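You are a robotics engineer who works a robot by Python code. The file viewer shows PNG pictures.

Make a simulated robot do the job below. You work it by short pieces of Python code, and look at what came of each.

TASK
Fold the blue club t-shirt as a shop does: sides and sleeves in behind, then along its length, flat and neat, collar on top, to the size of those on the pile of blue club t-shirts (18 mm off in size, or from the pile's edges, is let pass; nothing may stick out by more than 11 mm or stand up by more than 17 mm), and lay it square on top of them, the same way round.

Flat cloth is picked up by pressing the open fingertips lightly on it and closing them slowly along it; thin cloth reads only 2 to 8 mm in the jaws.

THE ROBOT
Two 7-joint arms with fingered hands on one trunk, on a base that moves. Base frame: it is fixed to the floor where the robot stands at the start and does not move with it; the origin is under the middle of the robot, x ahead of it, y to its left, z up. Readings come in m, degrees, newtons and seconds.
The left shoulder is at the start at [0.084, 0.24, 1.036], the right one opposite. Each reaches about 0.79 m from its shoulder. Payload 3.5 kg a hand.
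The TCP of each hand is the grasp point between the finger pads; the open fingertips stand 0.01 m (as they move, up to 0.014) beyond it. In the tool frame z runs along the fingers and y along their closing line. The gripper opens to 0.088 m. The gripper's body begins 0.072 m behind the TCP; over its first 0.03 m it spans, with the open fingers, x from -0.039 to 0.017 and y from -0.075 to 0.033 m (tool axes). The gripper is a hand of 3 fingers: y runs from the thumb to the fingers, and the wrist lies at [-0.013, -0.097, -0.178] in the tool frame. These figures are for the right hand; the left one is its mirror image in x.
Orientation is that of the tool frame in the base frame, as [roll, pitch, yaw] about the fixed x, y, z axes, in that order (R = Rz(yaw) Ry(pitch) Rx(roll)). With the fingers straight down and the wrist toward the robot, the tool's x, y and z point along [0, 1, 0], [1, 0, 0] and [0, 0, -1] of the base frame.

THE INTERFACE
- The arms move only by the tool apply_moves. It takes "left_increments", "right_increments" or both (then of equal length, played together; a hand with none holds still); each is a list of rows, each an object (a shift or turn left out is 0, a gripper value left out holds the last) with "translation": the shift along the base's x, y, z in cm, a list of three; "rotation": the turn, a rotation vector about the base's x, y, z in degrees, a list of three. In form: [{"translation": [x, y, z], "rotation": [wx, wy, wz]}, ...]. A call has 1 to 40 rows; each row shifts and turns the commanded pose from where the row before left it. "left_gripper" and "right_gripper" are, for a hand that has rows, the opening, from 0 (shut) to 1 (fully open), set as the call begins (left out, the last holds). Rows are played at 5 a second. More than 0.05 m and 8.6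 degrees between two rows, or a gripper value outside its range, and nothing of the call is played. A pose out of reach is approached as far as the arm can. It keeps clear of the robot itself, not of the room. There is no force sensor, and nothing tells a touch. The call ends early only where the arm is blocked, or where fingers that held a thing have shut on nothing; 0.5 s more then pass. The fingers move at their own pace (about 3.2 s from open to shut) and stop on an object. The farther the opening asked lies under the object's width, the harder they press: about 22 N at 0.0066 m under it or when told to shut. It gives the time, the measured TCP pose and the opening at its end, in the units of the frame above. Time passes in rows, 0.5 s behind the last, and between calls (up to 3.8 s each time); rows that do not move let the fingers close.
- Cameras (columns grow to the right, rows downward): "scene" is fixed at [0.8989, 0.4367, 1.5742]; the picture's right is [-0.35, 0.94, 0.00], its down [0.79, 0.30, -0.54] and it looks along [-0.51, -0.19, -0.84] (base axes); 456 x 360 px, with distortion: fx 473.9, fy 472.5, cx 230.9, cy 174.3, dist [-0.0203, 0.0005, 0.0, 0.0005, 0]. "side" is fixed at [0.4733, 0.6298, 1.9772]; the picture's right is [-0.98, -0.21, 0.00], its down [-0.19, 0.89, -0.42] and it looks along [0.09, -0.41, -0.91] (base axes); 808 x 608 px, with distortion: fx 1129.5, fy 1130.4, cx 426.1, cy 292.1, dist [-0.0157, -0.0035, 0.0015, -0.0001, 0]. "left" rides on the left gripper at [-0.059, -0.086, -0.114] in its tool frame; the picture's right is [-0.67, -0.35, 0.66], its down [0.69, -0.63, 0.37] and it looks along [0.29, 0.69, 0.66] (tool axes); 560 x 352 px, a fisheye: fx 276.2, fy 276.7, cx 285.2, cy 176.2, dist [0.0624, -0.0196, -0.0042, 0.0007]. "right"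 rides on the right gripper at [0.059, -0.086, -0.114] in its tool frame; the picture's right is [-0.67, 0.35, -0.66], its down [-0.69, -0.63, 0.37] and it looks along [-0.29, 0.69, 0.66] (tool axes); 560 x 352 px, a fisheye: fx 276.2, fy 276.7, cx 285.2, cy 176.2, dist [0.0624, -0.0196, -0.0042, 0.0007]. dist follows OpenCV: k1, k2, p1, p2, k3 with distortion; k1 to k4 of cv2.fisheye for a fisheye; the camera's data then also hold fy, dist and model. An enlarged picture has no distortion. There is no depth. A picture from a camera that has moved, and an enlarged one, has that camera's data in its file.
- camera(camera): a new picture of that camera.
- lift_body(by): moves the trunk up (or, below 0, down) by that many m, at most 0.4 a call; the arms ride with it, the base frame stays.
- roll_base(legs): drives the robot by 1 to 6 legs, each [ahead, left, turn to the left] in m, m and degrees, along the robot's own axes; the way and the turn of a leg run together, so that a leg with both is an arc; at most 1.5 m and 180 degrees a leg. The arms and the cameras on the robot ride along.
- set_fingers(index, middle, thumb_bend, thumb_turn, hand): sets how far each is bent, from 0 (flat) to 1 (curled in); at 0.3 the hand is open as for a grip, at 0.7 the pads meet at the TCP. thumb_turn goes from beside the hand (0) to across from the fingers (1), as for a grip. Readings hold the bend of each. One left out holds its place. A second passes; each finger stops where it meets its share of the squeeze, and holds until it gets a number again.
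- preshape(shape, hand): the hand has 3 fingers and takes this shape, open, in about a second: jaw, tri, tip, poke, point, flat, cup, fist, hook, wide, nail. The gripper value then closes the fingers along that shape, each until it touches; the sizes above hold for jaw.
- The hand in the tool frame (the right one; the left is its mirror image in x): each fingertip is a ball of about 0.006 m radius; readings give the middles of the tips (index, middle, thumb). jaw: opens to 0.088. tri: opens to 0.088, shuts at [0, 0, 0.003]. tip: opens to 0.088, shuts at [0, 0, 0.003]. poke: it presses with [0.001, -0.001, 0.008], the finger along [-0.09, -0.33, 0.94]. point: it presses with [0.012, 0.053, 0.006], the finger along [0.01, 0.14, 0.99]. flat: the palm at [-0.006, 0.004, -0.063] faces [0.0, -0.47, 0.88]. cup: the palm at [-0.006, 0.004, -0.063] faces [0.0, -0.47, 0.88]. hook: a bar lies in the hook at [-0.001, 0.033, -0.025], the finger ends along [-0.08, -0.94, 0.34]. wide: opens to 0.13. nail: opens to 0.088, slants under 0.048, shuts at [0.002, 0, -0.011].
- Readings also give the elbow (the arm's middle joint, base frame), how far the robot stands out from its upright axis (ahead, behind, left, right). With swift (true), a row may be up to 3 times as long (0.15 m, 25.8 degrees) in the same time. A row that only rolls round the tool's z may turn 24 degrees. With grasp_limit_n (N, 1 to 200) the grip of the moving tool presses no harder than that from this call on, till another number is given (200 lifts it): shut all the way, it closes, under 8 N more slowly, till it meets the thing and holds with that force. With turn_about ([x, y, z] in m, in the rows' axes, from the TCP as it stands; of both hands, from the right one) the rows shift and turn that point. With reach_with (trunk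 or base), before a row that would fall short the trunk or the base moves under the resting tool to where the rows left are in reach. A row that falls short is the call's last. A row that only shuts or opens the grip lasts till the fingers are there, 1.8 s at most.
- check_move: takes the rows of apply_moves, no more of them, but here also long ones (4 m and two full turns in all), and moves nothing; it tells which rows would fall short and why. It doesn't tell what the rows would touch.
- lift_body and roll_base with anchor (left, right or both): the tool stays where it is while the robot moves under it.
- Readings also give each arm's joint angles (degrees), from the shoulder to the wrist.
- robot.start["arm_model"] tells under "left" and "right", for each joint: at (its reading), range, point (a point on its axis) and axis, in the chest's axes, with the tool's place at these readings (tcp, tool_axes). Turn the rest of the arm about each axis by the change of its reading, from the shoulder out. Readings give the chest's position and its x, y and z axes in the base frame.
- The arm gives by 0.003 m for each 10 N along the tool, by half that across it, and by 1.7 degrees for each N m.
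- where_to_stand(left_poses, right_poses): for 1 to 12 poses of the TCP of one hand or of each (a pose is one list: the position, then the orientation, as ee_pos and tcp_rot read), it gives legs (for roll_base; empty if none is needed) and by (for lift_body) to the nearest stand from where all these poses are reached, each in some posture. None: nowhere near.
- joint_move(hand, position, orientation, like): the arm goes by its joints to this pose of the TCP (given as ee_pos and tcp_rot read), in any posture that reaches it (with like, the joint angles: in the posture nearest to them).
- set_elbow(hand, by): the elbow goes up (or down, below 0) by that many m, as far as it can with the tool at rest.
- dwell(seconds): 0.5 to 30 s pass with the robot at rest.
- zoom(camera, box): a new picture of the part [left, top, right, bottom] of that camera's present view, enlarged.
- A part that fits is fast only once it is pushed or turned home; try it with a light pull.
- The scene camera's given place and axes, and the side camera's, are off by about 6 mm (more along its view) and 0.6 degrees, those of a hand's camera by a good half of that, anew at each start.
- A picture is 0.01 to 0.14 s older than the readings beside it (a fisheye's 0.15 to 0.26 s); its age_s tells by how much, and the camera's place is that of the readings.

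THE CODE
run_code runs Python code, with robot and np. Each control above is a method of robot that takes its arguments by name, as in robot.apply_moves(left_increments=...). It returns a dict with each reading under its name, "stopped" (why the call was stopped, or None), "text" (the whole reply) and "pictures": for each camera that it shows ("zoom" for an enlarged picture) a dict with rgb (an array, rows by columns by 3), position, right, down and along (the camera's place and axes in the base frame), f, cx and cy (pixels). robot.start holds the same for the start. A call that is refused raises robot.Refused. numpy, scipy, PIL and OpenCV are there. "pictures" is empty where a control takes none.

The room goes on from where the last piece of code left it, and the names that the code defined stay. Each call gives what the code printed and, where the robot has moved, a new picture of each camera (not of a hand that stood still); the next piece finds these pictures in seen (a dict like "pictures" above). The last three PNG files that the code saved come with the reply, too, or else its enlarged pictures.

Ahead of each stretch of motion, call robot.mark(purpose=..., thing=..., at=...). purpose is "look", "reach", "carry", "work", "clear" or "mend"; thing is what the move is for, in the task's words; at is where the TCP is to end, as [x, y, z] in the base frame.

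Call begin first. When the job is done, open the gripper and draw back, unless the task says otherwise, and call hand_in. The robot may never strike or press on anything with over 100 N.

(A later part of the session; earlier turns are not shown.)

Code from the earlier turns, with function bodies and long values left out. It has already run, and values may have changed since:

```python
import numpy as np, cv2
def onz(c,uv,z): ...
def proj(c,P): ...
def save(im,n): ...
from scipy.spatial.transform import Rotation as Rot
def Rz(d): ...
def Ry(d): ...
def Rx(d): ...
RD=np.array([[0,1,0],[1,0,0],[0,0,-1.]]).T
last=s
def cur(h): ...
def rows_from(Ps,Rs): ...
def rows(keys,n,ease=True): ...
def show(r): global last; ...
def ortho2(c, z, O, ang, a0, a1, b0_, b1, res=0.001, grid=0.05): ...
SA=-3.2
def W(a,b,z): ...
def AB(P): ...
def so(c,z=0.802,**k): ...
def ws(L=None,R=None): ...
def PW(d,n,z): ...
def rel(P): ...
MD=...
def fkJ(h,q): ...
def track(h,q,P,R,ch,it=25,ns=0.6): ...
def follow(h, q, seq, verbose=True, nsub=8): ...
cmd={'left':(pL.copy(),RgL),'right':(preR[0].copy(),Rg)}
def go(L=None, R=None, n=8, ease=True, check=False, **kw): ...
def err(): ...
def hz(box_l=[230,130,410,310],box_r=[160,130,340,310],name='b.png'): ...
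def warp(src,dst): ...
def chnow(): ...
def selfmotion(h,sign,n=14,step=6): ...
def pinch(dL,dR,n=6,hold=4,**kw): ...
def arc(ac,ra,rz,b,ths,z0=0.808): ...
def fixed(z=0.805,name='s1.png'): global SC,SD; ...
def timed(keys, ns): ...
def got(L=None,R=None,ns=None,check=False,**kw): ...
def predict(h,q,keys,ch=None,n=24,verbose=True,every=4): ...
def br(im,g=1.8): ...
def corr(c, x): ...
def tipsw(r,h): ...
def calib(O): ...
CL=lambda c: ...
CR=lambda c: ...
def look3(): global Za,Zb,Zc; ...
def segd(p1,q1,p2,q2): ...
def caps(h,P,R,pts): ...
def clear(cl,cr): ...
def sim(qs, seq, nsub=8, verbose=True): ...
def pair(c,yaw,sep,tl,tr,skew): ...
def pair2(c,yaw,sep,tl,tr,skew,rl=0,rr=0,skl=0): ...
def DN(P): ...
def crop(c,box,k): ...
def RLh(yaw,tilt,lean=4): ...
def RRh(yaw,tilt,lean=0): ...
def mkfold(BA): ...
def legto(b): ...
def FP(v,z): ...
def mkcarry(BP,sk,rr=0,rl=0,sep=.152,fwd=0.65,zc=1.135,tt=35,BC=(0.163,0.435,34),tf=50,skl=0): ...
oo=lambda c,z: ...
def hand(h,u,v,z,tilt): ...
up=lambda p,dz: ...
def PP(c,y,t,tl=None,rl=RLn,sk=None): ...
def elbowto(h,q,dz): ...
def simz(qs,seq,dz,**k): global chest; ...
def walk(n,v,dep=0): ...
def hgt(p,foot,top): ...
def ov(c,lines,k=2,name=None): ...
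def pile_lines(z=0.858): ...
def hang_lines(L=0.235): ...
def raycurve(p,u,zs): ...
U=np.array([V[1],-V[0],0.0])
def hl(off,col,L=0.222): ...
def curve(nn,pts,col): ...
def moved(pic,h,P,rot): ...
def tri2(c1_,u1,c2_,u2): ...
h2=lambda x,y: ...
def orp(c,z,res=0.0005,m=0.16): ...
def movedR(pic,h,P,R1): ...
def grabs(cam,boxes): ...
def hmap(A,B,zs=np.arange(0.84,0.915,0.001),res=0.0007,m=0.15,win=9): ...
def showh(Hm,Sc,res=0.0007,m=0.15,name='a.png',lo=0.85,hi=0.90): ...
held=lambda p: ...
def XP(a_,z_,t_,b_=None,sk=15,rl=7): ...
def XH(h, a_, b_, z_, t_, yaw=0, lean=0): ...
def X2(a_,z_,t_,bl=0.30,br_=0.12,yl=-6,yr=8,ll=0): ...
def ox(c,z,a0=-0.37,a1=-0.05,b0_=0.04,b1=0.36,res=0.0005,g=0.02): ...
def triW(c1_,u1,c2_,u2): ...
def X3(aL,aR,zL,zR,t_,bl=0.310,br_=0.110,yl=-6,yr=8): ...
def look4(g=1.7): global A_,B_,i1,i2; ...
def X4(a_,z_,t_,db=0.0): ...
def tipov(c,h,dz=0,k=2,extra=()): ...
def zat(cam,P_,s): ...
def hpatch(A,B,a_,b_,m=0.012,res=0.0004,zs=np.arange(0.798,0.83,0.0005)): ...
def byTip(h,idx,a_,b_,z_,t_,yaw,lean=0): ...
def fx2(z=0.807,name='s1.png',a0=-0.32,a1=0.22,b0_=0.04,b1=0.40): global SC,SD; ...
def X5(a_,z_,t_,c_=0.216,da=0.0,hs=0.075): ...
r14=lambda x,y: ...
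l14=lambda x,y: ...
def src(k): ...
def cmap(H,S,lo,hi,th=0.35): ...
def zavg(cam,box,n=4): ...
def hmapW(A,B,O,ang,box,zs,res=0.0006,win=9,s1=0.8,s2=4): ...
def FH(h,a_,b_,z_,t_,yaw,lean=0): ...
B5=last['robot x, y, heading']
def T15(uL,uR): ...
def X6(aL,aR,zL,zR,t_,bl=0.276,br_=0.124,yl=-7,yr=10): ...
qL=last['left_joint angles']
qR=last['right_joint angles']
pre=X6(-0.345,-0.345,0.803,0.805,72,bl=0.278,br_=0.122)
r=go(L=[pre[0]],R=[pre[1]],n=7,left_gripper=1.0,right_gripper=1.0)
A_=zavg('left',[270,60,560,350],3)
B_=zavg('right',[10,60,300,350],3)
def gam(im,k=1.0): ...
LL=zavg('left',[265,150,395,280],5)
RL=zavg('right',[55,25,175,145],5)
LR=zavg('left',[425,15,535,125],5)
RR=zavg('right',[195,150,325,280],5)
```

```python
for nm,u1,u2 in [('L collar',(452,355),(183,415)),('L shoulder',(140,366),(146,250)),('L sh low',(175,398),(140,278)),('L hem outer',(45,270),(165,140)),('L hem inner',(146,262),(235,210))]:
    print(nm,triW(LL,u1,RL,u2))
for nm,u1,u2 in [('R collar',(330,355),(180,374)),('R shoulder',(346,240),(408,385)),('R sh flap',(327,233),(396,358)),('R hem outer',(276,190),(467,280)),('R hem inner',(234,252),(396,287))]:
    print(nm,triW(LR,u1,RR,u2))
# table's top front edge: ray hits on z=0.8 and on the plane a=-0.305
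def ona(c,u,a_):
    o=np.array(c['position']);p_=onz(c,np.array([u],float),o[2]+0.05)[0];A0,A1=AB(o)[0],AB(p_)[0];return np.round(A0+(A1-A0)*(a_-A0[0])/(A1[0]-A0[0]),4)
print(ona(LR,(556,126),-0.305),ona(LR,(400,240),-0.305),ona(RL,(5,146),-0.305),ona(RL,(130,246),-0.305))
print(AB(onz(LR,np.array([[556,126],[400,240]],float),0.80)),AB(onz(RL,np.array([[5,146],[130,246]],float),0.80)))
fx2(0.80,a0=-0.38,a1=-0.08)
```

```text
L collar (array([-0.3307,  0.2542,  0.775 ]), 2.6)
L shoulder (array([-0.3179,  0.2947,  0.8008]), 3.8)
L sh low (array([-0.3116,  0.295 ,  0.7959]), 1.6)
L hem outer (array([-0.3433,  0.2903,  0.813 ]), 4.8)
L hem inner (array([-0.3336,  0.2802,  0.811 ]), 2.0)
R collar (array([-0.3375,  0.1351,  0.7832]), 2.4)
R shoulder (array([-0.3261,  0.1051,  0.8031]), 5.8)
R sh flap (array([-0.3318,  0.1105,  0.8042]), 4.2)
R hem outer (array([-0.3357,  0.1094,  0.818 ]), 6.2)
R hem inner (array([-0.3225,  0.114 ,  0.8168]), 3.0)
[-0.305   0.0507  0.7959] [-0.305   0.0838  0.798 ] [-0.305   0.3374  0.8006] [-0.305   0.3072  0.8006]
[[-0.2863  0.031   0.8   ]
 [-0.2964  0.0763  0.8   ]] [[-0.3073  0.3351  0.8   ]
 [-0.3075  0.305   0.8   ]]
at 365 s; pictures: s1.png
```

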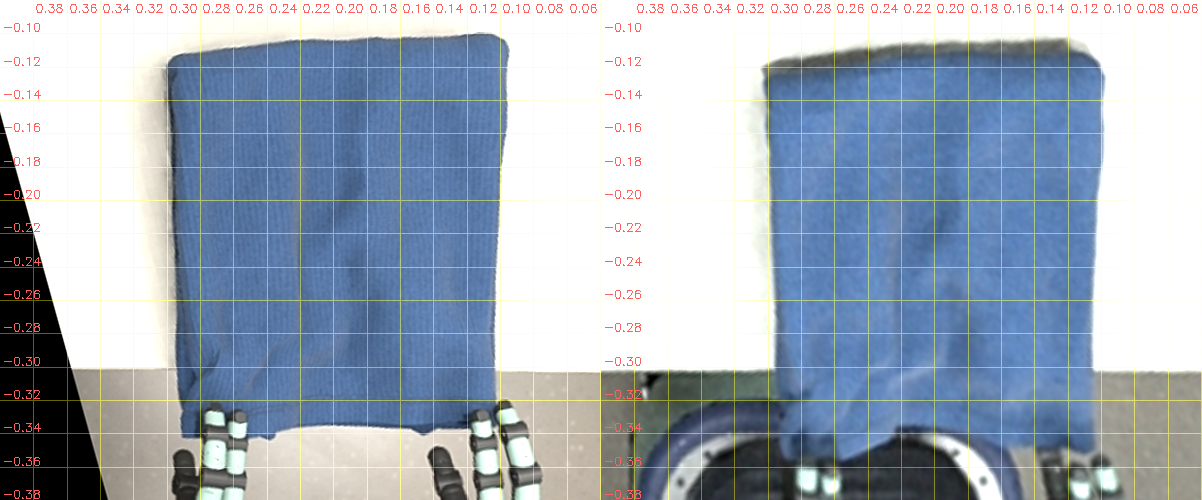

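```python
qL=last['left_joint angles'];qR=last['right_joint angles']
for de,tl,yl,ln in [(0,84,-7,0),(-0.03,90,-7,0),(-0.05,95,-7,0),(0,90,-7,10),(0,90,-7,-10),(0,90,-15,0),(0,90,0,0),(0,95,-7,20)]:
    q1=elbowto('left',qL,de) if de else qL
    f=lambda a_,z_:(XH('left',a_,0.277,z_,tl,yl,ln),XH('right',a_,0.123,z_,84,10))
    seq=[('now',cmd['left'],cmd['right'],B5,0),('in',*f(-0.312,0.803),B5,0),('close',*f(-0.302,0.82),B5,0)]
    rep=sim({'left':q1,'right':qR},seq,verbose=False)
    print(de,tl,yl,ln,[(np.round(i['left']['q']).astype(int).tolist(),round(i['left']['e']),np.round(i['left']['el'],3).tolist(),round(c_*1000)) for _,i,c_,_ in rep[1:2]],np.round(rep[1][1]['right']['q']))
```

```text
0 84 -7 0 [([68, 43, -95, 94, -31, -114, 165], 0, [0.164, 0.608, 0.895], 23)] [  62.   33.  -83.   88.  -45. -100.  152.]
-0.03 90 -7 0 [([59, 40, -83, 88, -47, -107, 163], 0, [0.139, 0.607, 0.859], 23)] [  62.   33.  -83.   88.  -45. -100.  152.]
-0.05 95 -7 0 [([53, 37, -75, 82, -59, -104, 164], 0, [0.121, 0.599, 0.835], 26)] [  62.   33.  -83.   88.  -45. -100.  152.]
0 90 -7 10 [([59, 37, -83, 86, -41, -114, 171], 11, [0.14, 0.593, 0.851], 8)] [  62.   33.  -83.   88.  -45. -100.  152.]
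0 90 -7 -10 [([70, 43, -99, 90, -36, -115, 162], 0, [0.17, 0.605, 0.903], 29)] [  62.   33.  -83.   88.  -45. -100.  152.]
0 90 -15 0 [([65, 44, -93, 88, -44, -110, 171], 10, [0.157, 0.613, 0.888], 30)] [  62.   33.  -83.   88.  -45. -100.  152.]
0 90 0 0 [([64, 38, -90, 87, -32, -121, 165], 0, [0.156, 0.587, 0.869], 10)] [  62.   33.  -83.   88.  -45. -100.  152.]
0 95 -7 20 [([48, 28, -65, 78, -58, -108, 171], 34, [0.1, 0.565, 0.801], -6)] [  62.   33.  -83.   88.  -45. -100.  152.]
at 365 s; pictures: none, as the robot has not moved
```

```python
RL_=XH('left',0,0,0,86,-5,-4)[1];RR_=XH('right',0,0,0,84,8,0)[1]
def TH(h,a_,b_,z_,op):
    R_=RL_ if h=='left' else RR_;y_=-0.007-0.043*op
    return (W(a_,b_,z_)-R_@np.array([0,y_,0.003-0.002*op]),R_)
inL=TH('left',-0.3155,0.277,0.757,1);inR=TH('right',-0.3155,0.123,0.760,1)
upL=[TH('left',-0.315,0.277,0.795,0.62),TH('left',-0.311,0.277,0.8085,0.52),TH('left',-0.300,0.277,0.8105,0.52)]
upR=[TH('right',-0.315,0.123,0.795,0.62),TH('right',-0.311,0.123,0.8085,0.52),TH('right',-0.301,0.123,0.8105,0.52)]
rep=sim({'left':qL,'right':qR},[('now',cmd['left'],cmd['right'],B5,0),('in',inL,inR,B5,0)]+[('up',l_,r_,B5,0) for l_,r_ in zip(upL,upR)])
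if all(c_>0.008 and i[h]['e']<3 and i[h]['m']>4 for _,i,c_,_ in rep for h in i):
    r=go(L=[inL],R=[inR],n=5);print(AB(tipsw(r,'left')),AB(tipsw(r,'right')))
    if r['stopped'] is None and max(np.linalg.norm(cur(h)[0]-cmd[h][0]) for h in cmd)<0.004:
        r=got(L=upL,R=upR,ns=[6,3,3],left_gripper=0.52,right_gripper=0.52);print(AB(tipsw(r,'left')),AB(tipsw(r,'right')))
    LL=zavg('left',[250,130,420,300],1);RR=zavg('right',[170,130,340,300],1);LR=zavg('left',[400,0,560,160],1);RL=zavg('right',[20,0,180,160],1)
    save(gam(np.vstack([np.hstack([LL['rgb'],RL['rgb']]),np.hstack([LR['rgb'],RR['rgb']])])),'a.png');fx2(0.82,a0=-0.38,a1=-0.08)
```

```text
now       gap 28 l [69, 49, -96, 110, -23, -111, 155] e0 m17 el[0.16, 0.63, 0.91] zmin0.91 | r [61, 38, -83, 105, -33, -98, 139] e0 m33 el[0.11, -0.12, 0.86] zmin0.86
in        gap 15 l [68, 42, -95, 94, -31, -115, 161] e0 m11 el[0.17, 0.6, 0.9] zmin0.90 | r [62, 32, -82, 89, -43, -101, 150] e0 m22 el[0.12, -0.09, 0.85] zmin0.85
up        gap 15 l [70, 45, -95, 98, -30, -115, 159] e0 m11 el[0.17, 0.61, 0.91] zmin0.90 | r [63, 34, -81, 93, -42, -101, 147] e0 m22 el[0.12, -0.09, 0.86] zmin0.85
up        gap 17 l [71, 46, -95, 99, -30, -114, 158] e0 m13 el[0.17, 0.61, 0.92] zmin0.91 | r [64, 35, -81, 94, -41, -100, 146] e0 m25 el[0.12, -0.1, 0.86] zmin0.86
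up        gap 17 l [72, 45, -95, 97, -29, -113, 159] e0 m13 el[0.18, 0.61, 0.92] zmin0.92 | r [65, 34, -81, 93, -41, -99, 147] e0 m25 el[0.13, -0.09, 0.87] zmin0.86
t 368.5 stopped None
left [0.402, 0.3339, 0.8056] [94.4, -3.9, 81.7] w 0.0868 bend [0.31, 0.3, 0.3, 0.97] q [66.6, 43.5, -92.4, 94.8, -34.9, -112.4, 158.8] el [0.157, 0.607, 0.89]
right [0.397, 0.185, 0.8094] [96.0, 0.0, 94.9] w 0.0811 bend [0.31, 0.3, 0.34, 0.98] q [62.7, 32.2, -82.4, 89.8, -42.4, -101.9, 150.0] el [0.117, -0.089, 0.853]
base [-0.2031, 0.254, -3.4] chest [-0.1439, 0.2499, 1.04] trunk [-0.126, 0.328]
  left ab [-0.3137  0.2728  0.8056] meas-cmd mm [-0.7 -0.4 -1.2] rot [-0.1  0.1 -0.1] tips z [0.8525 0.8556 0.7563]
  right ab [-0.3104  0.1239  0.8094] meas-cmd mm [ 0.9  0.2 -0.4] rot [ 0.  -0.   0.1] tips z [0.8573 0.859  0.7597]
[[-0.3078  0.264   0.8525]
 [-0.3063  0.2773  0.8556]
 [-0.3159  0.2766  0.7563]] [[-0.3039  0.1292  0.8573]
 [-0.3022  0.1153  0.859 ]
 [-0.3147  0.1226  0.7597]]
t 371.7 stopped None
left [0.415, 0.3352, 0.8393] [94.5, -3.9, 81.6] w 0.0456 bend [0.5, 0.49, 0.49, 1.0] q [69.6, 46.6, -90.6, 98.8, -33.7, -108.9, 155.3] el [0.164, 0.616, 0.911]
right [0.4082, 0.1842, 0.8398] [96.1, 0.0, 94.9] w 0.0452 bend [0.49, 0.49, 0.5, 1.0] q [65.1, 34.2, -80.3, 93.3, -40.6, -99.2, 146.1] el [0.125, -0.096, 0.867]
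base [-0.2031, 0.254, -3.4] chest [-0.1442, 0.25, 1.0401] trunk [-0.126, 0.328]
  left ab [-0.3008  0.2748  0.8393] meas-cmd mm [-0.9 -0.1 -0.6] rot [-0.1  0.2 -0.2] tips z [0.8672 0.8682 0.8104]
  right ab [-0.2992  0.1237  0.8398] meas-cmd mm [ 0.7  0.5 -0.1] rot [-0.   0.1  0.1] tips z [0.8678 0.8677 0.8104]
[[-0.2963  0.2669  0.8672]
 [-0.2951  0.281   0.8682]
 [-0.2998  0.2772  0.8104]] [[-0.2941  0.129   0.8678]
 [-0.2917  0.1156  0.8677]
 [-0.2992  0.1232  0.8104]]
at 372 s; pictures: scene, right, left, side, a.png, s1.png
```

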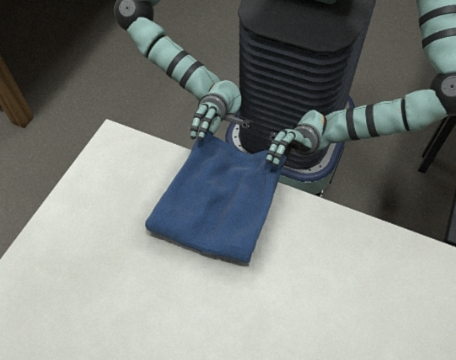

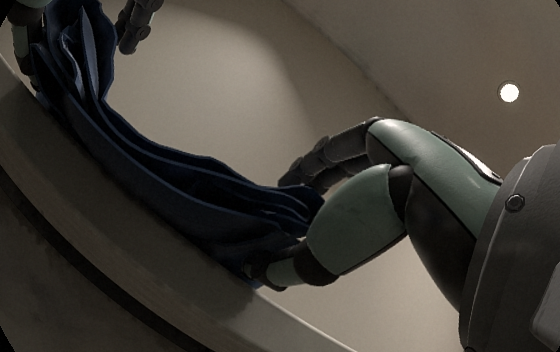

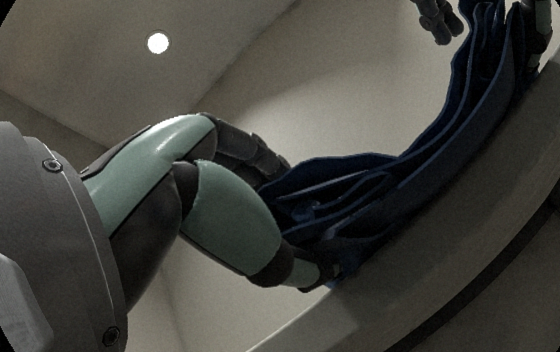

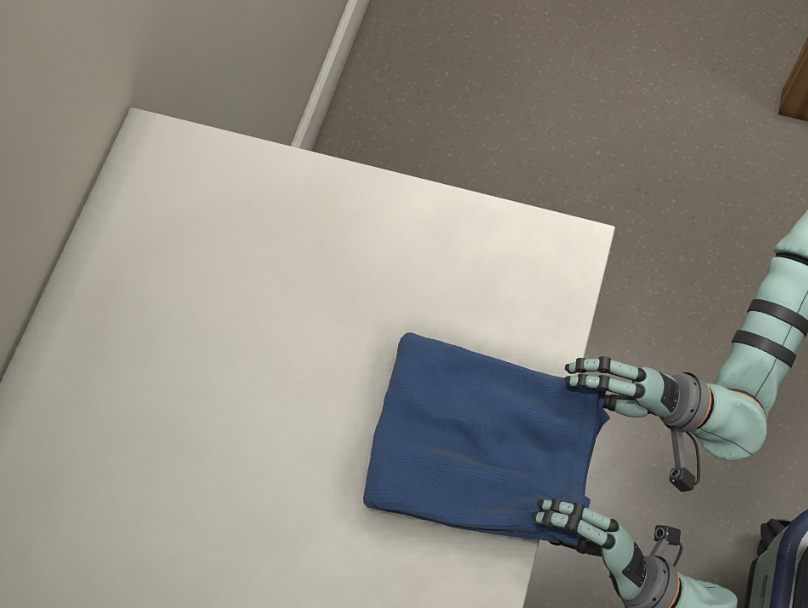

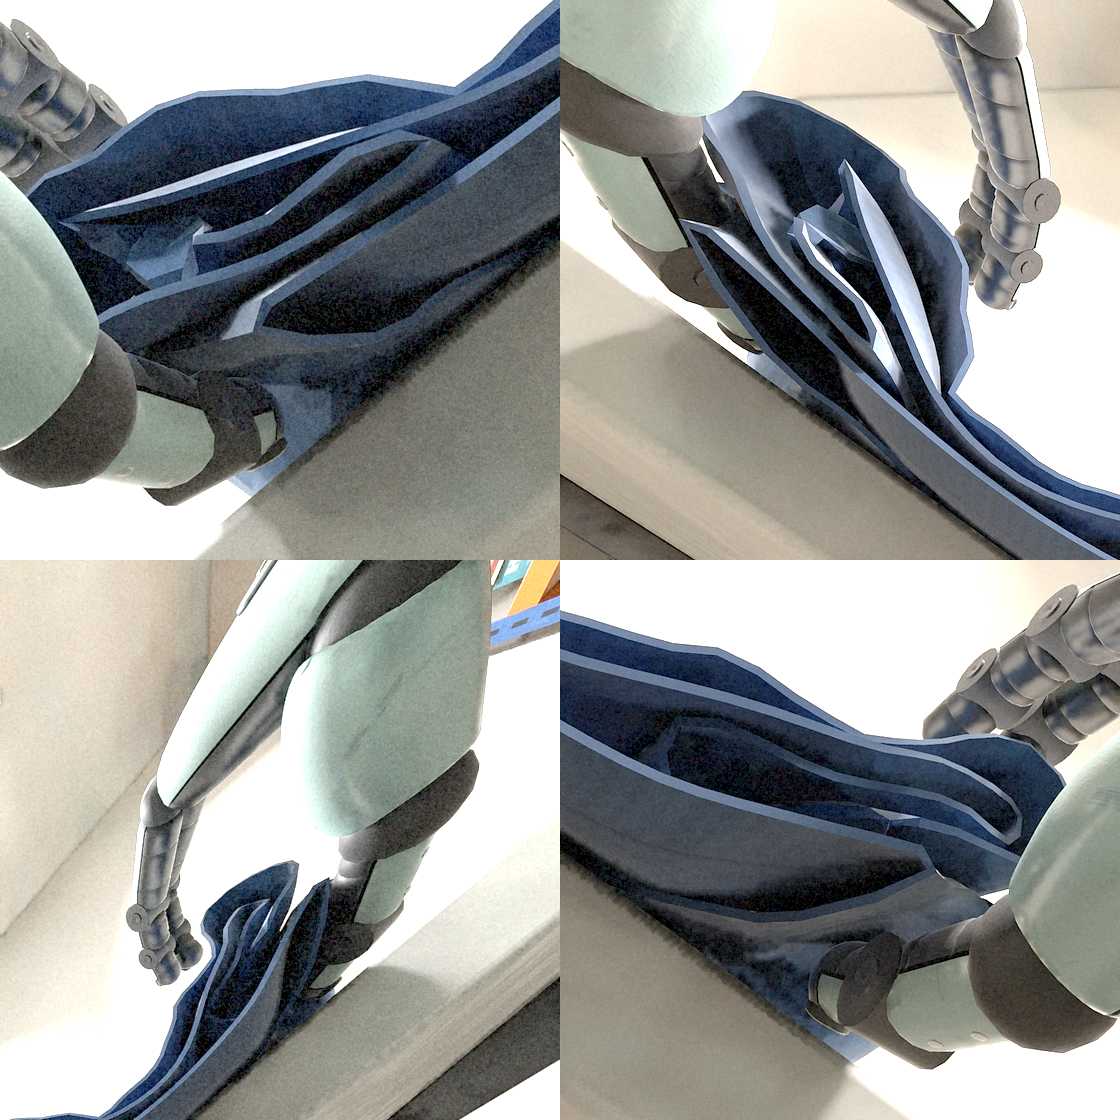

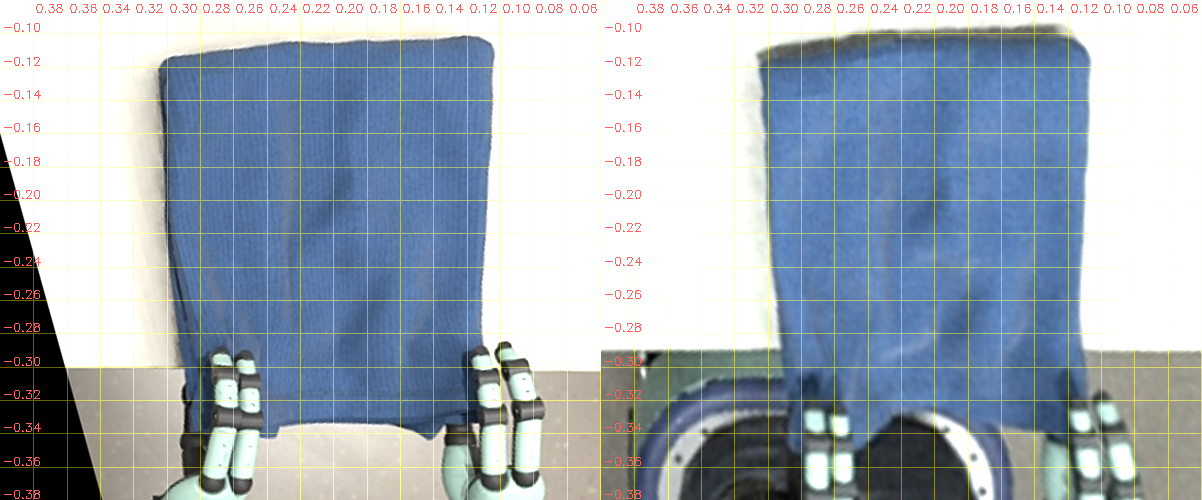

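```python
LR=zavg('left',[445,55,535,145],3) ;LR=zat('left',W(-0.325,0.12,0.84),100);RL=zat('right',W(-0.325,0.28,0.84),130)
S1=zat('side',W(-0.31,0.123,0.84),110);S2=zat('side',W(-0.31,0.277,0.84),110);C1=zat('scene',W(-0.31,0.123,0.84),60);C2=zat('scene',W(-0.31,0.277,0.84),60)
def dots(c,h,g=2.2):
    im=cv2.resize(br(c['rgb'],g),(520,520));k=520/c['rgb'].shape[0];T=tipsw(last,h)
    for i in (0,1):
        for u_ in np.linspace(0,1,8):
            p_=T[i]+(cur(h)[1]@[0,-0.05,0])*u_;q_=proj(c,p_)[0]*k;cv2.circle(im,(int(q_[0]),int(q_[1])),3,(255,0,0) if i==0 else (255,255,0),-1)
    return im
save(np.vstack([np.hstack([dots(S2,'left'),dots(C2,'left'),dots(RL,'left',3.5)]),np.hstack([dots(S1,'right'),dots(C1,'right'),dots(LR,'right',3.5)])]),'a.png')
```

```text
at 372 s; pictures: a.png
```

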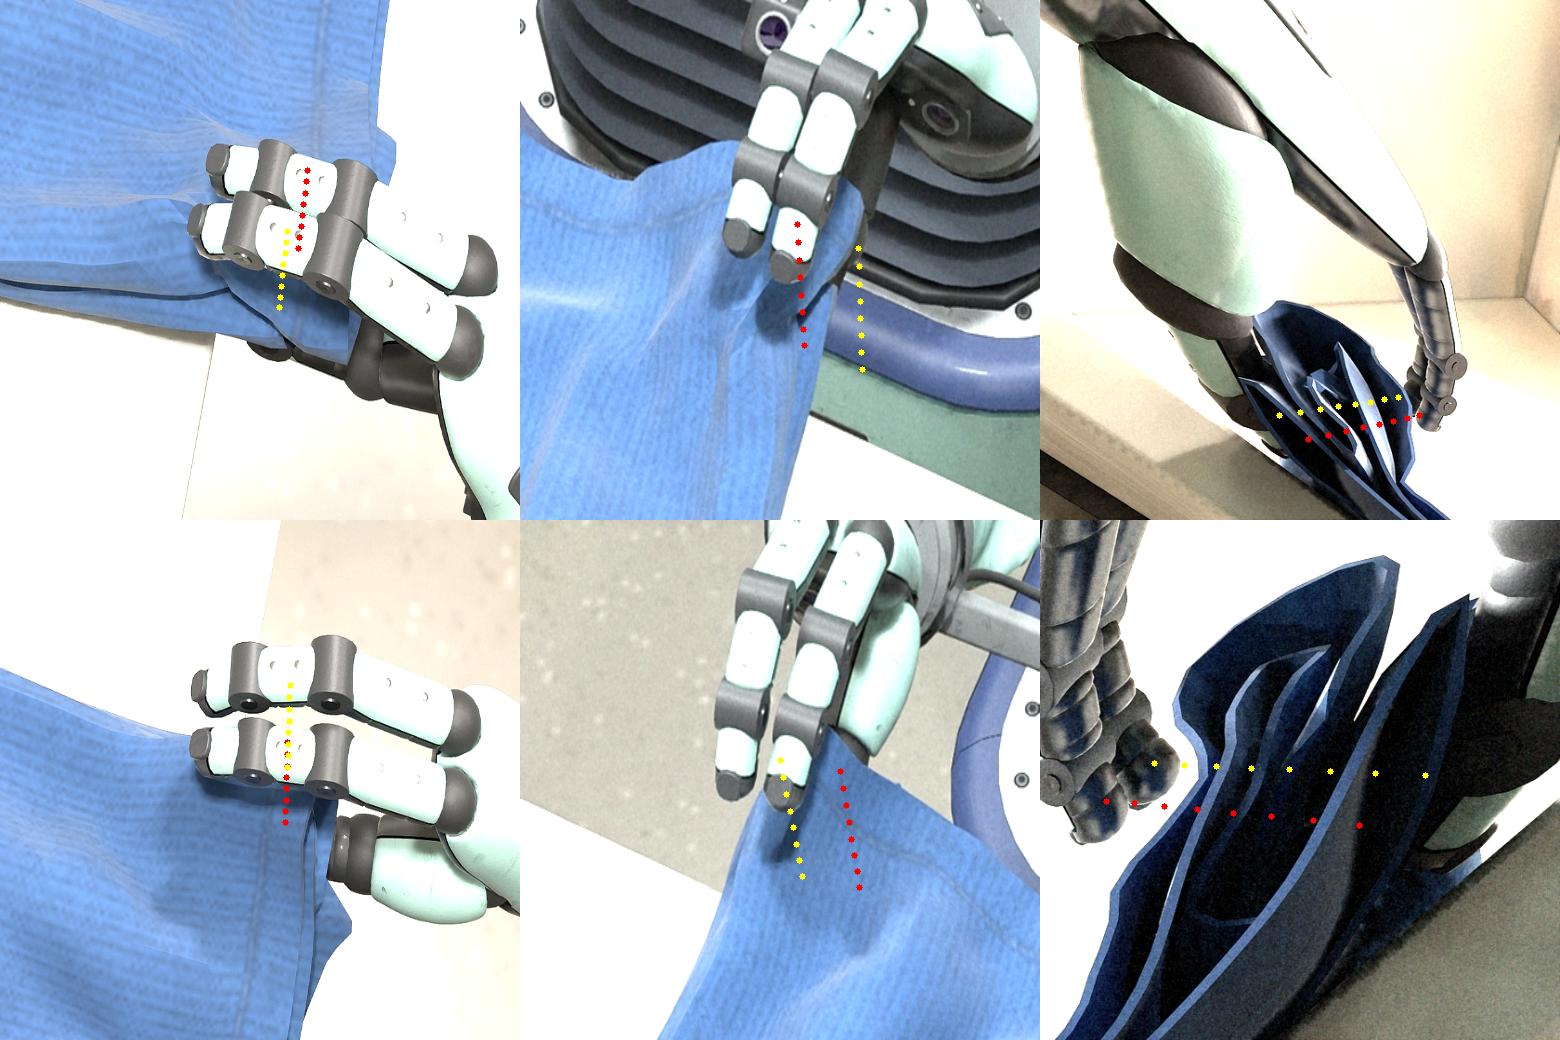

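```python
RR_=XH('right',0,0,0,84,8,-6)[1]
sL=TH('left',-0.2995,0.2725,0.8105,0.52);sR=TH('right',-0.301,0.1285,0.8105,0.52)
cL=TH('left',-0.2995,0.2735,0.8115,0.07);cR=TH('right',-0.301,0.1275,0.8115,0.07)
robot.mark(purpose='work',thing='pinch both shoulders of the folded blue club t-shirt',at=cR[0].tolist())
r=go(L=[sL],R=[sR],n=3)
r=got(L=[cL,cL],R=[cR,cR],ns=[8,4],left_gripper=0.0,right_gripper=0.0,grasp_limit_n=15)
if r['stopped']:
    for h in cmd: cmd[h]=cur(h)
print(r['left_fingertips'],r['right_fingertips']);print(AB(tipsw(r,'left')),AB(tipsw(r,'right')))
def six(Lp,Rp):
    ims=[zat('side',Lp,110),zat('scene',Lp+[0,0,0.01],64),zat('right',Lp,130),zat('side',Rp,110),zat('scene',Rp+[0,0,0.01],64),zat('left',Rp,110)]
    o=[cv2.resize(gam(c['rgb'],g_),(520,520)) for c,g_ in zip(ims,[1,1,2,1,1,2])]
    save(np.vstack([np.hstack(o[:3]),np.hstack(o[3:])]),'a.png')
six(cur('left')[0]-0.01*U,cur('right')[0]-0.01*U)
```

```text
t 372.5 stopped None
left [0.4162, 0.3311, 0.8395] [94.4, -3.9, 81.8] w 0.0456 bend [0.5, 0.49, 0.49, 1.0] q [70.4, 45.8, -91.5, 98.2, -32.6, -109.8, 155.7] el [0.167, 0.611, 0.912]
right [0.4084, 0.1926, 0.8394] [96.9, 6.0, 95.0] w 0.0452 bend [0.49, 0.49, 0.5, 1.0] q [67.9, 34.8, -83.6, 94.0, -38.8, -98.5, 141.2] el [0.133, -0.095, 0.879]
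base [-0.2031, 0.254, -3.4] chest [-0.144, 0.2501, 1.0403] trunk [-0.126, 0.328]
  left ab [-0.2994  0.2708  0.8395] meas-cmd mm [ 0.   0.4 -0.4] rot [-0.1  0.1  0. ] tips z [0.8674 0.8684 0.8106]
  right ab [-0.2994  0.1321  0.8394] meas-cmd mm [ 0.5  0.3 -0.3] rot [-0.1  0.1  0.2] tips z [0.8667 0.868  0.8103]
t 375.4 stopped None
left [0.4138, 0.3333, 0.8216] [94.5, -3.9, 81.6] w 0.0 bend [0.69, 0.7, 0.7, 1.0] q [68.3, 44.5, -91.4, 95.5, -34.4, -110.0, 157.3] el [0.162, 0.609, 0.9]
right [0.4057, 0.1891, 0.821] [96.9, 5.9, 95.0] w 0.0 bend [0.69, 0.7, 0.7, 1.0] q [66.0, 33.9, -83.9, 91.5, -41.0, -98.6, 143.3] el [0.127, -0.094, 0.869]
base [-0.2031, 0.254, -3.4] chest [-0.1443, 0.25, 1.0402] trunk [-0.126, 0.328]
  left ab [-0.3019  0.2729  0.8216] meas-cmd mm [-0.3 -0.1 -0.1] rot [-0.1  0.2 -0.2] tips z [0.8239 0.8262 0.8091]
  right ab [-0.3019  0.1284  0.821 ] meas-cmd mm [ 0.8  0.1 -0.7] rot [0.  0.1 0.2] tips z [0.8248 0.8253 0.8083]
[[-0.0062, 0.0031, 0.0041], [0.0088, 0.0043, 0.0037], [-0.0001, -0.0123, 0.0034]] [[0.0057, 0.0049, 0.004], [-0.0089, 0.004, 0.005], [0.0014, -0.0123, 0.0036]]
[[-0.2982  0.2661  0.8239]
 [-0.2971  0.281   0.8262]
 [-0.2994  0.2734  0.8091]] [[-0.2983  0.1352  0.8248]
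 [-0.2953  0.1208  0.8253]
 [-0.2999  0.1288  0.8083]]
at 375 s; pictures: scene, right, left, side, a.png
```

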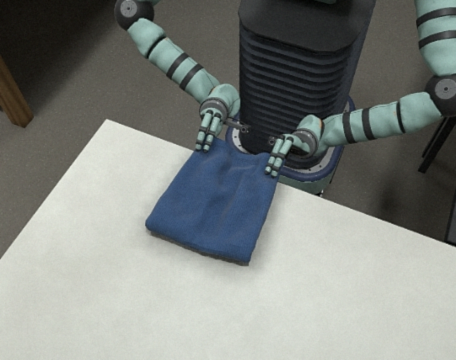

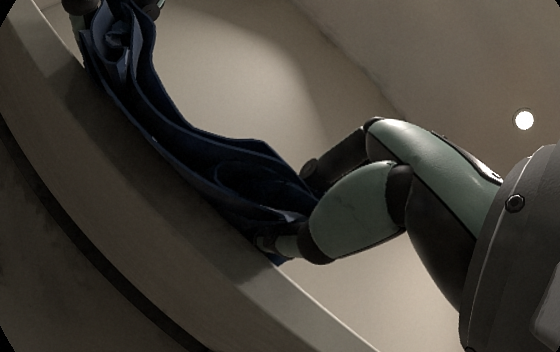

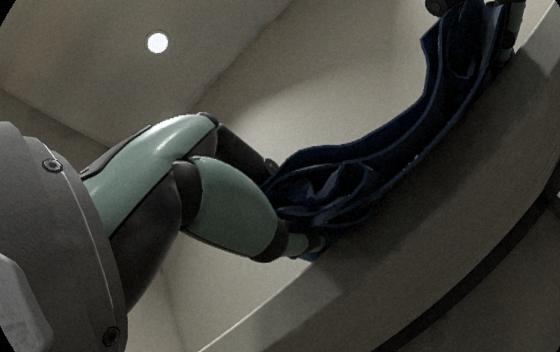

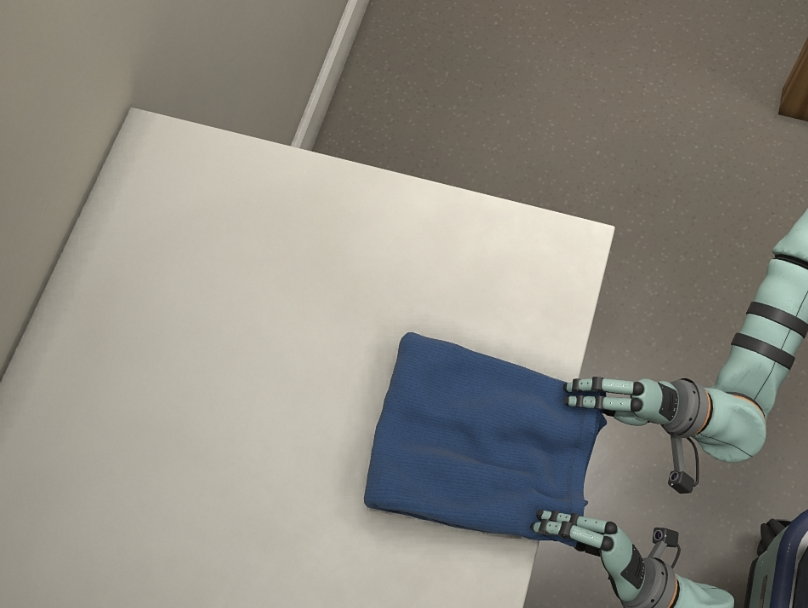

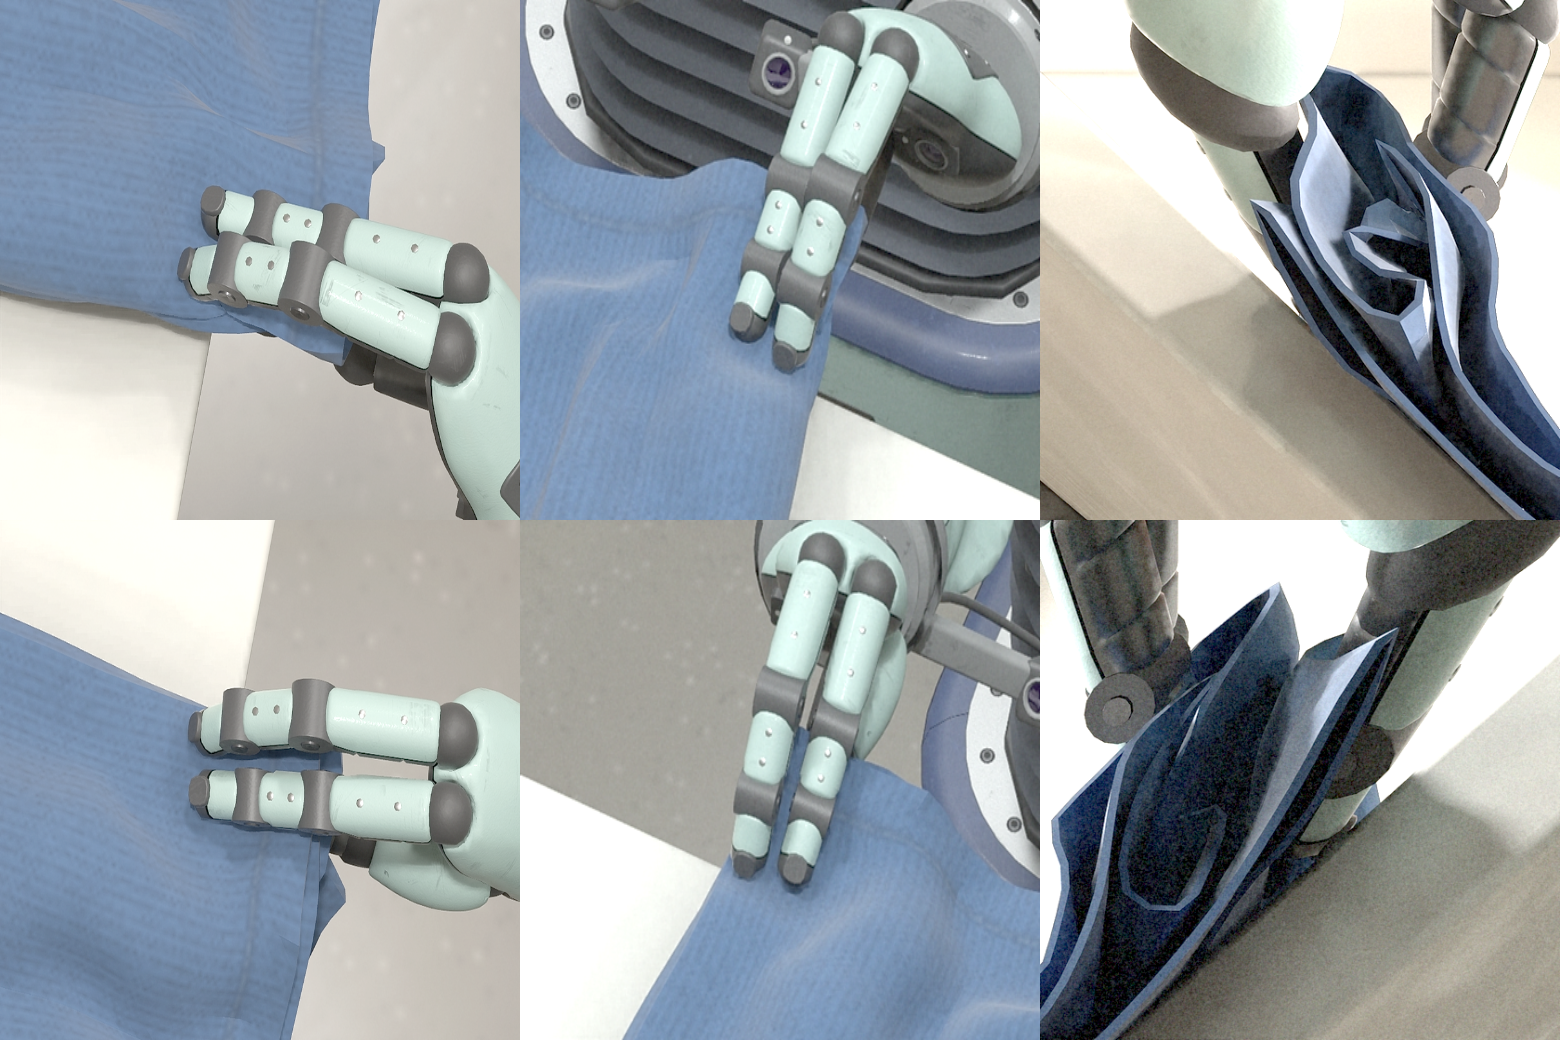

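```python
qL=last['left_joint angles'];qR=last['right_joint angles']
def P7(c,y,t,sep=0.155,skR=6,skL=-4,lL=5,lR=8,tl=None):
    n=Rz(y)[:,1];c=np.array(c,float)
    return (c+n*sep/2,Rz(y+skL)@Ry(-(t if tl is None else tl))@Rx(-lL)@RD),(c-n*sep/2,Rz(y+skR)@Ry(-t)@Rx(lR)@RD)
# check against the present grip
p_=P7(W(-0.302,0.2005,0.821),SA,85,0.1445,0,0)
for h,k_ in zip(('left','right'),p_): print(h,np.round(np.degrees(Rot.from_matrix(cur(h)[1]@k_[1].T).as_rotvec()),1),np.round(cur(h)[0]-k_[0],4))
lift=[P7(W(-0.294,0.2005,0.868),SA,66,0.150,1,-1),P7(W(-0.266,0.2005,0.93),SA,42,0.155,3,-2),P7(W(-0.218,0.2005,0.99),SA,24,0.156,5,-3),P7(W(-0.172,0.2005,1.04),SA,15,0.156,6,-4),P7(W(-0.16,0.2005,1.10),SA,14,0.156,6,-4)]
BC=(0.164,0.433,27.0)
seq=[('now',cmd['left'],cmd['right'],B5,0)]+[('lift',*k_,B5,0) for k_ in lift]+[('roll',None,None,BC,1)]
rep=sim({'left':qL,'right':qR},seq)
print(DN(rep[-1][3]['left'][0]),DN(rep[-1][3]['right'][0]))
q2={h:rep[-1][1][h]['q'] for h in ('left','right')}
for d_,z_ in [(0.0,0.96),(0.04,0.91),(0.06,0.885),(0.08,0.885),(0.10,0.885)]:
    out=[]
    for t_ in (0,8,16,24,32):
        sq=[('a',*P7(PW(-0.12,0,1.07),13,12,skR=12),BC,0),('b',*P7(PW(d_,0,z_),13,t_,skR=15,skL=-3),BC,0)]
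        rp=sim(q2,sq,verbose=False);i=rp[-1][1];out.append(f"t{t_}: L e{i['left']['e']:.0f} j4 {i['left']['q'][3]:.0f} R e{i['right']['e']:.0f} j4 {i['right']['q'][3]:.0f}")
    print(d_,z_,' | '.join(out))
```

```text
left [ 4.2 -1.1 -0.2] [0.0001 0.0001 0.0006]
right [-6.7  1.4  0.1] [0.0001 0.0002 0.    ]
now       gap 18 l [68, 44, -91, 94, -34, -110, 158] e0 m14 el[0.17, 0.61, 0.9] zmin0.90 | r [66, 34, -84, 91, -41, -99, 144] e0 m28 el[0.13, -0.09, 0.87] zmin0.87
lift      gap 13 l [76, 54, -86, 114, -12, -99, 144] e0 m16 el[0.17, 0.64, 0.96] zmin0.91 | r [69, 40, -75, 108, -18, -92, 132] e0 m30 el[0.14, -0.12, 0.9] zmin0.87
lift      gap 14 l [93, 63, -80, 118, 27, -81, 125] e0 m25 el[0.18, 0.65, 1.05] zmin0.97 | r [82, 47, -63, 112, 26, -86, 113] e0 m31 el[0.16, -0.13, 0.98] zmin0.91
lift      gap 26 l [110, 61, -81, 98, 64, -66, 96] e0 m28 el[0.19, 0.62, 1.12] zmin1.06 | r [98, 46, -60, 92, 61, -78, 92] e0 m33 el[0.18, -0.1, 1.05] zmin0.99
lift      gap 32 l [116, 52, -79, 72, 89, -66, 70] e0 m49 el[0.2, 0.57, 1.14] zmin1.12 | r [108, 38, -58, 66, 79, -78, 71] e0 m54 el[0.2, -0.05, 1.09] zmin1.06
lift      gap 34 l [122, 47, -77, 58, 98, -72, 60] e0 m48 el[0.2, 0.54, 1.16] zmin1.15 | r [116, 34, -55, 50, 85, -81, 62] e0 m48 el[0.19, -0.02, 1.13] zmin1.10
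roll      gap 34 l [122, 47, -77, 58, 98, -72, 60] e0 m48 el[0.37, 0.89, 1.16] zmin1.16 | r [116, 34, -55, 50, 85, -81, 62] e0 m48 el[0.64, 0.4, 1.13] zmin1.13
[[0.0059 0.0145 1.1   ]] [[ 0.0442 -0.1368  1.1   ]]
0.0 0.96 t0: L e0 j4 45 R e0 j4 47 | t8: L e0 j4 58 R e0 j4 60 | t16: L e0 j4 68 R e0 j4 69 | t24: L e0 j4 75 R e0 j4 76 | t32: L e0 j4 81 R e0 j4 81
0.04 0.91 t0: L e9 j4 8 R e0 j4 20 | t8: L e0 j4 37 R e0 j4 44 | t16: L e0 j4 51 R e0 j4 56 | t24: L e0 j4 60 R e0 j4 64 | t32: L e0 j4 66 R e0 j4 69
0.06 0.885 t0: L e30 j4 18 R e15 j4 14 | t8: L e5 j4 8 R e0 j4 30 | t16: L e0 j4 38 R e0 j4 46 | t24: L e0 j4 49 R e0 j4 55 | t32: L e0 j4 56 R e0 j4 61
0.08 0.885 t0: L e49 j4 15 R e34 j4 7 | t8: L e27 j4 5 R e9 j4 8 | t16: L e4 j4 10 R e0 j4 33 | t24: L e0 j4 35 R e0 j4 46 | t32: L e0 j4 45 R e0 j4 53
0.1 0.885 t0: L e70 j4 9 R e51 j4 10 | t8: L e47 j4 18 R e28 j4 12 | t16: L e25 j4 6 R e7 j4 7 | t24: L e8 j4 8 R e0 j4 33 | t32: L e0 j4 27 R e0 j4 43
at 375 s; pictures: none, as the robot has not moved
```

```python
def P7(c,y,t,sep=0.155,skR=6,skL=-4,lL=5,lR=8,tl=None):
    n=Rz(y)[:,1];c=np.array(c,float)
    return (c+n*sep/2,Rz(y)@Ry(-(t if tl is None else tl))@Rz(skL)@Rx(-lL)@RD),(c-n*sep/2,Rz(y)@Ry(-t)@Rz(skR)@Rx(lR)@RD)
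p_=P7(W(-0.302,0.2005,0.821),SA,85,0.1445)
for h,k_ in zip(('left','right'),p_): print(h,np.round(np.degrees(Rot.from_matrix(cur(h)[1]@k_[1].T).as_rotvec()),1))
lift=[P7(W(-0.295,0.2005,0.868),SA,66,0.151),P7(W(-0.270,0.2005,0.93),SA,42,0.155),P7(W(-0.232,0.2005,0.99),SA,24,0.156),P7(W(-0.205,0.2005,1.04),SA,15,0.156),P7(W(-0.20,0.2005,1.075),SA,12,0.156)]
rep=sim({'left':qL,'right':qR},[('now',cmd['left'],cmd['right'],B5,0)]+[('lift',*k_,B5,0) for k_ in lift])
if all(c_>0.008 and i[h]['e']<3 and i[h]['m']>8 for _,i,c_,_ in rep for h in i):
    robot.mark(purpose='carry',thing='folded blue club t-shirt, onto the pile of blue club t-shirts',at=PW(0.06,0,0.885).tolist())
    r=got(L=[k_[0] for k_ in lift],R=[k_[1] for k_ in lift],ns=[6,5,5,4,3])
    if r['stopped']:
        for h in cmd: cmd[h]=cur(h)
    print(r['left_fingertips'],r['right_fingertips'])
    C1=zat('scene',W(-0.2,0.2,0.98),200);S1=zat('side',W(-0.2,0.2,0.98),330)
    save(np.hstack([cv2.resize(br(c_['rgb'],1.7),(700,700)) for c_ in (C1,S1)]),'a.png')
    A_=zavg('left',[260,30,560,330],1);B_=zavg('right',[10,30,310,330],1)
    save(cv2.resize(np.hstack([A_['rgb'],B_['rgb']]),None,fx=1.4,fy=1.4,interpolation=cv2.INTER_CUBIC),'c.png')
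```

```text
left [ 0.2 -0.9  0.1]
right [-0.8  1.  -0.4]
now       gap 18 l [68, 44, -91, 94, -34, -110, 158] e0 m14 el[0.17, 0.61, 0.9] zmin0.90 | r [66, 34, -84, 91, -41, -99, 144] e0 m28 el[0.13, -0.09, 0.87] zmin0.87
lift      gap 18 l [77, 55, -88, 115, -12, -98, 142] e0 m17 el[0.18, 0.64, 0.97] zmin0.91 | r [71, 42, -77, 109, -17, -90, 128] e0 m30 el[0.14, -0.12, 0.91] zmin0.87
lift      gap 24 l [95, 63, -82, 119, 28, -81, 123] e0 m24 el[0.18, 0.65, 1.06] zmin0.98 | r [84, 48, -65, 113, 28, -86, 110] e0 m30 el[0.16, -0.13, 0.99] zmin0.92
lift      gap 28 l [111, 62, -82, 102, 64, -68, 97] e0 m26 el[0.19, 0.63, 1.12] zmin1.07 | r [98, 47, -61, 96, 62, -82, 93] e0 m32 el[0.18, -0.11, 1.06] zmin1.00
lift      gap 29 l [118, 57, -80, 83, 88, -70, 78] e0 m44 el[0.19, 0.59, 1.15] zmin1.13 | r [107, 43, -59, 77, 80, -84, 79] e0 m50 el[0.19, -0.07, 1.1] zmin1.06
lift      gap 29 l [121, 54, -79, 75, 97, -75, 71] e0 m49 el[0.19, 0.58, 1.17] zmin1.15 | r [112, 40, -57, 68, 87, -87, 74] e0 m58 el[0.19, -0.05, 1.12] zmin1.10
t 381.2 stopped None
left [0.5144, 0.3332, 1.0744] [168.0, 4.4, 82.2] w 0.0 bend [0.7, 0.71, 0.7, 1.0] q [122.6, 55.3, -80.5, 75.9, 97.9, -74.2, 71.9] el [0.187, 0.578, 1.17]
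right [0.5072, 0.178, 1.0748] [168.0, -6.8, 94.5] w 0.0 bend [0.7, 0.71, 0.7, 1.0] q [112.7, 40.1, -57.0, 68.6, 87.7, -88.2, 74.9] el [0.189, -0.055, 1.119]
base [-0.2031, 0.254, -3.4] chest [-0.1429, 0.2501, 1.0393] trunk [-0.126, 0.328]
  left ab [-0.2015  0.2784  1.0744] meas-cmd mm [-1.5 -0.  -0.6] rot [-0.3  0.   0.4] tips z [1.0725 1.0701 1.067 ]
  right ab [-0.2     0.123   1.0748] meas-cmd mm [ 0.1  0.5 -0.2] rot [0.2 0.  0.2] tips z [1.0735 1.0706 1.0681]
[[-0.0057, 0.0014, 0.0027], [0.0089, 0.0034, 0.0044], [0.0004, -0.0135, 0.0047]] [[0.0063, 0.0037, 0.0029], [-0.0089, 0.0026, 0.0038], [-0.0001, -0.0124, 0.0042]]
at 382 s; pictures: scene, right, left, side, a.png, c.png
```

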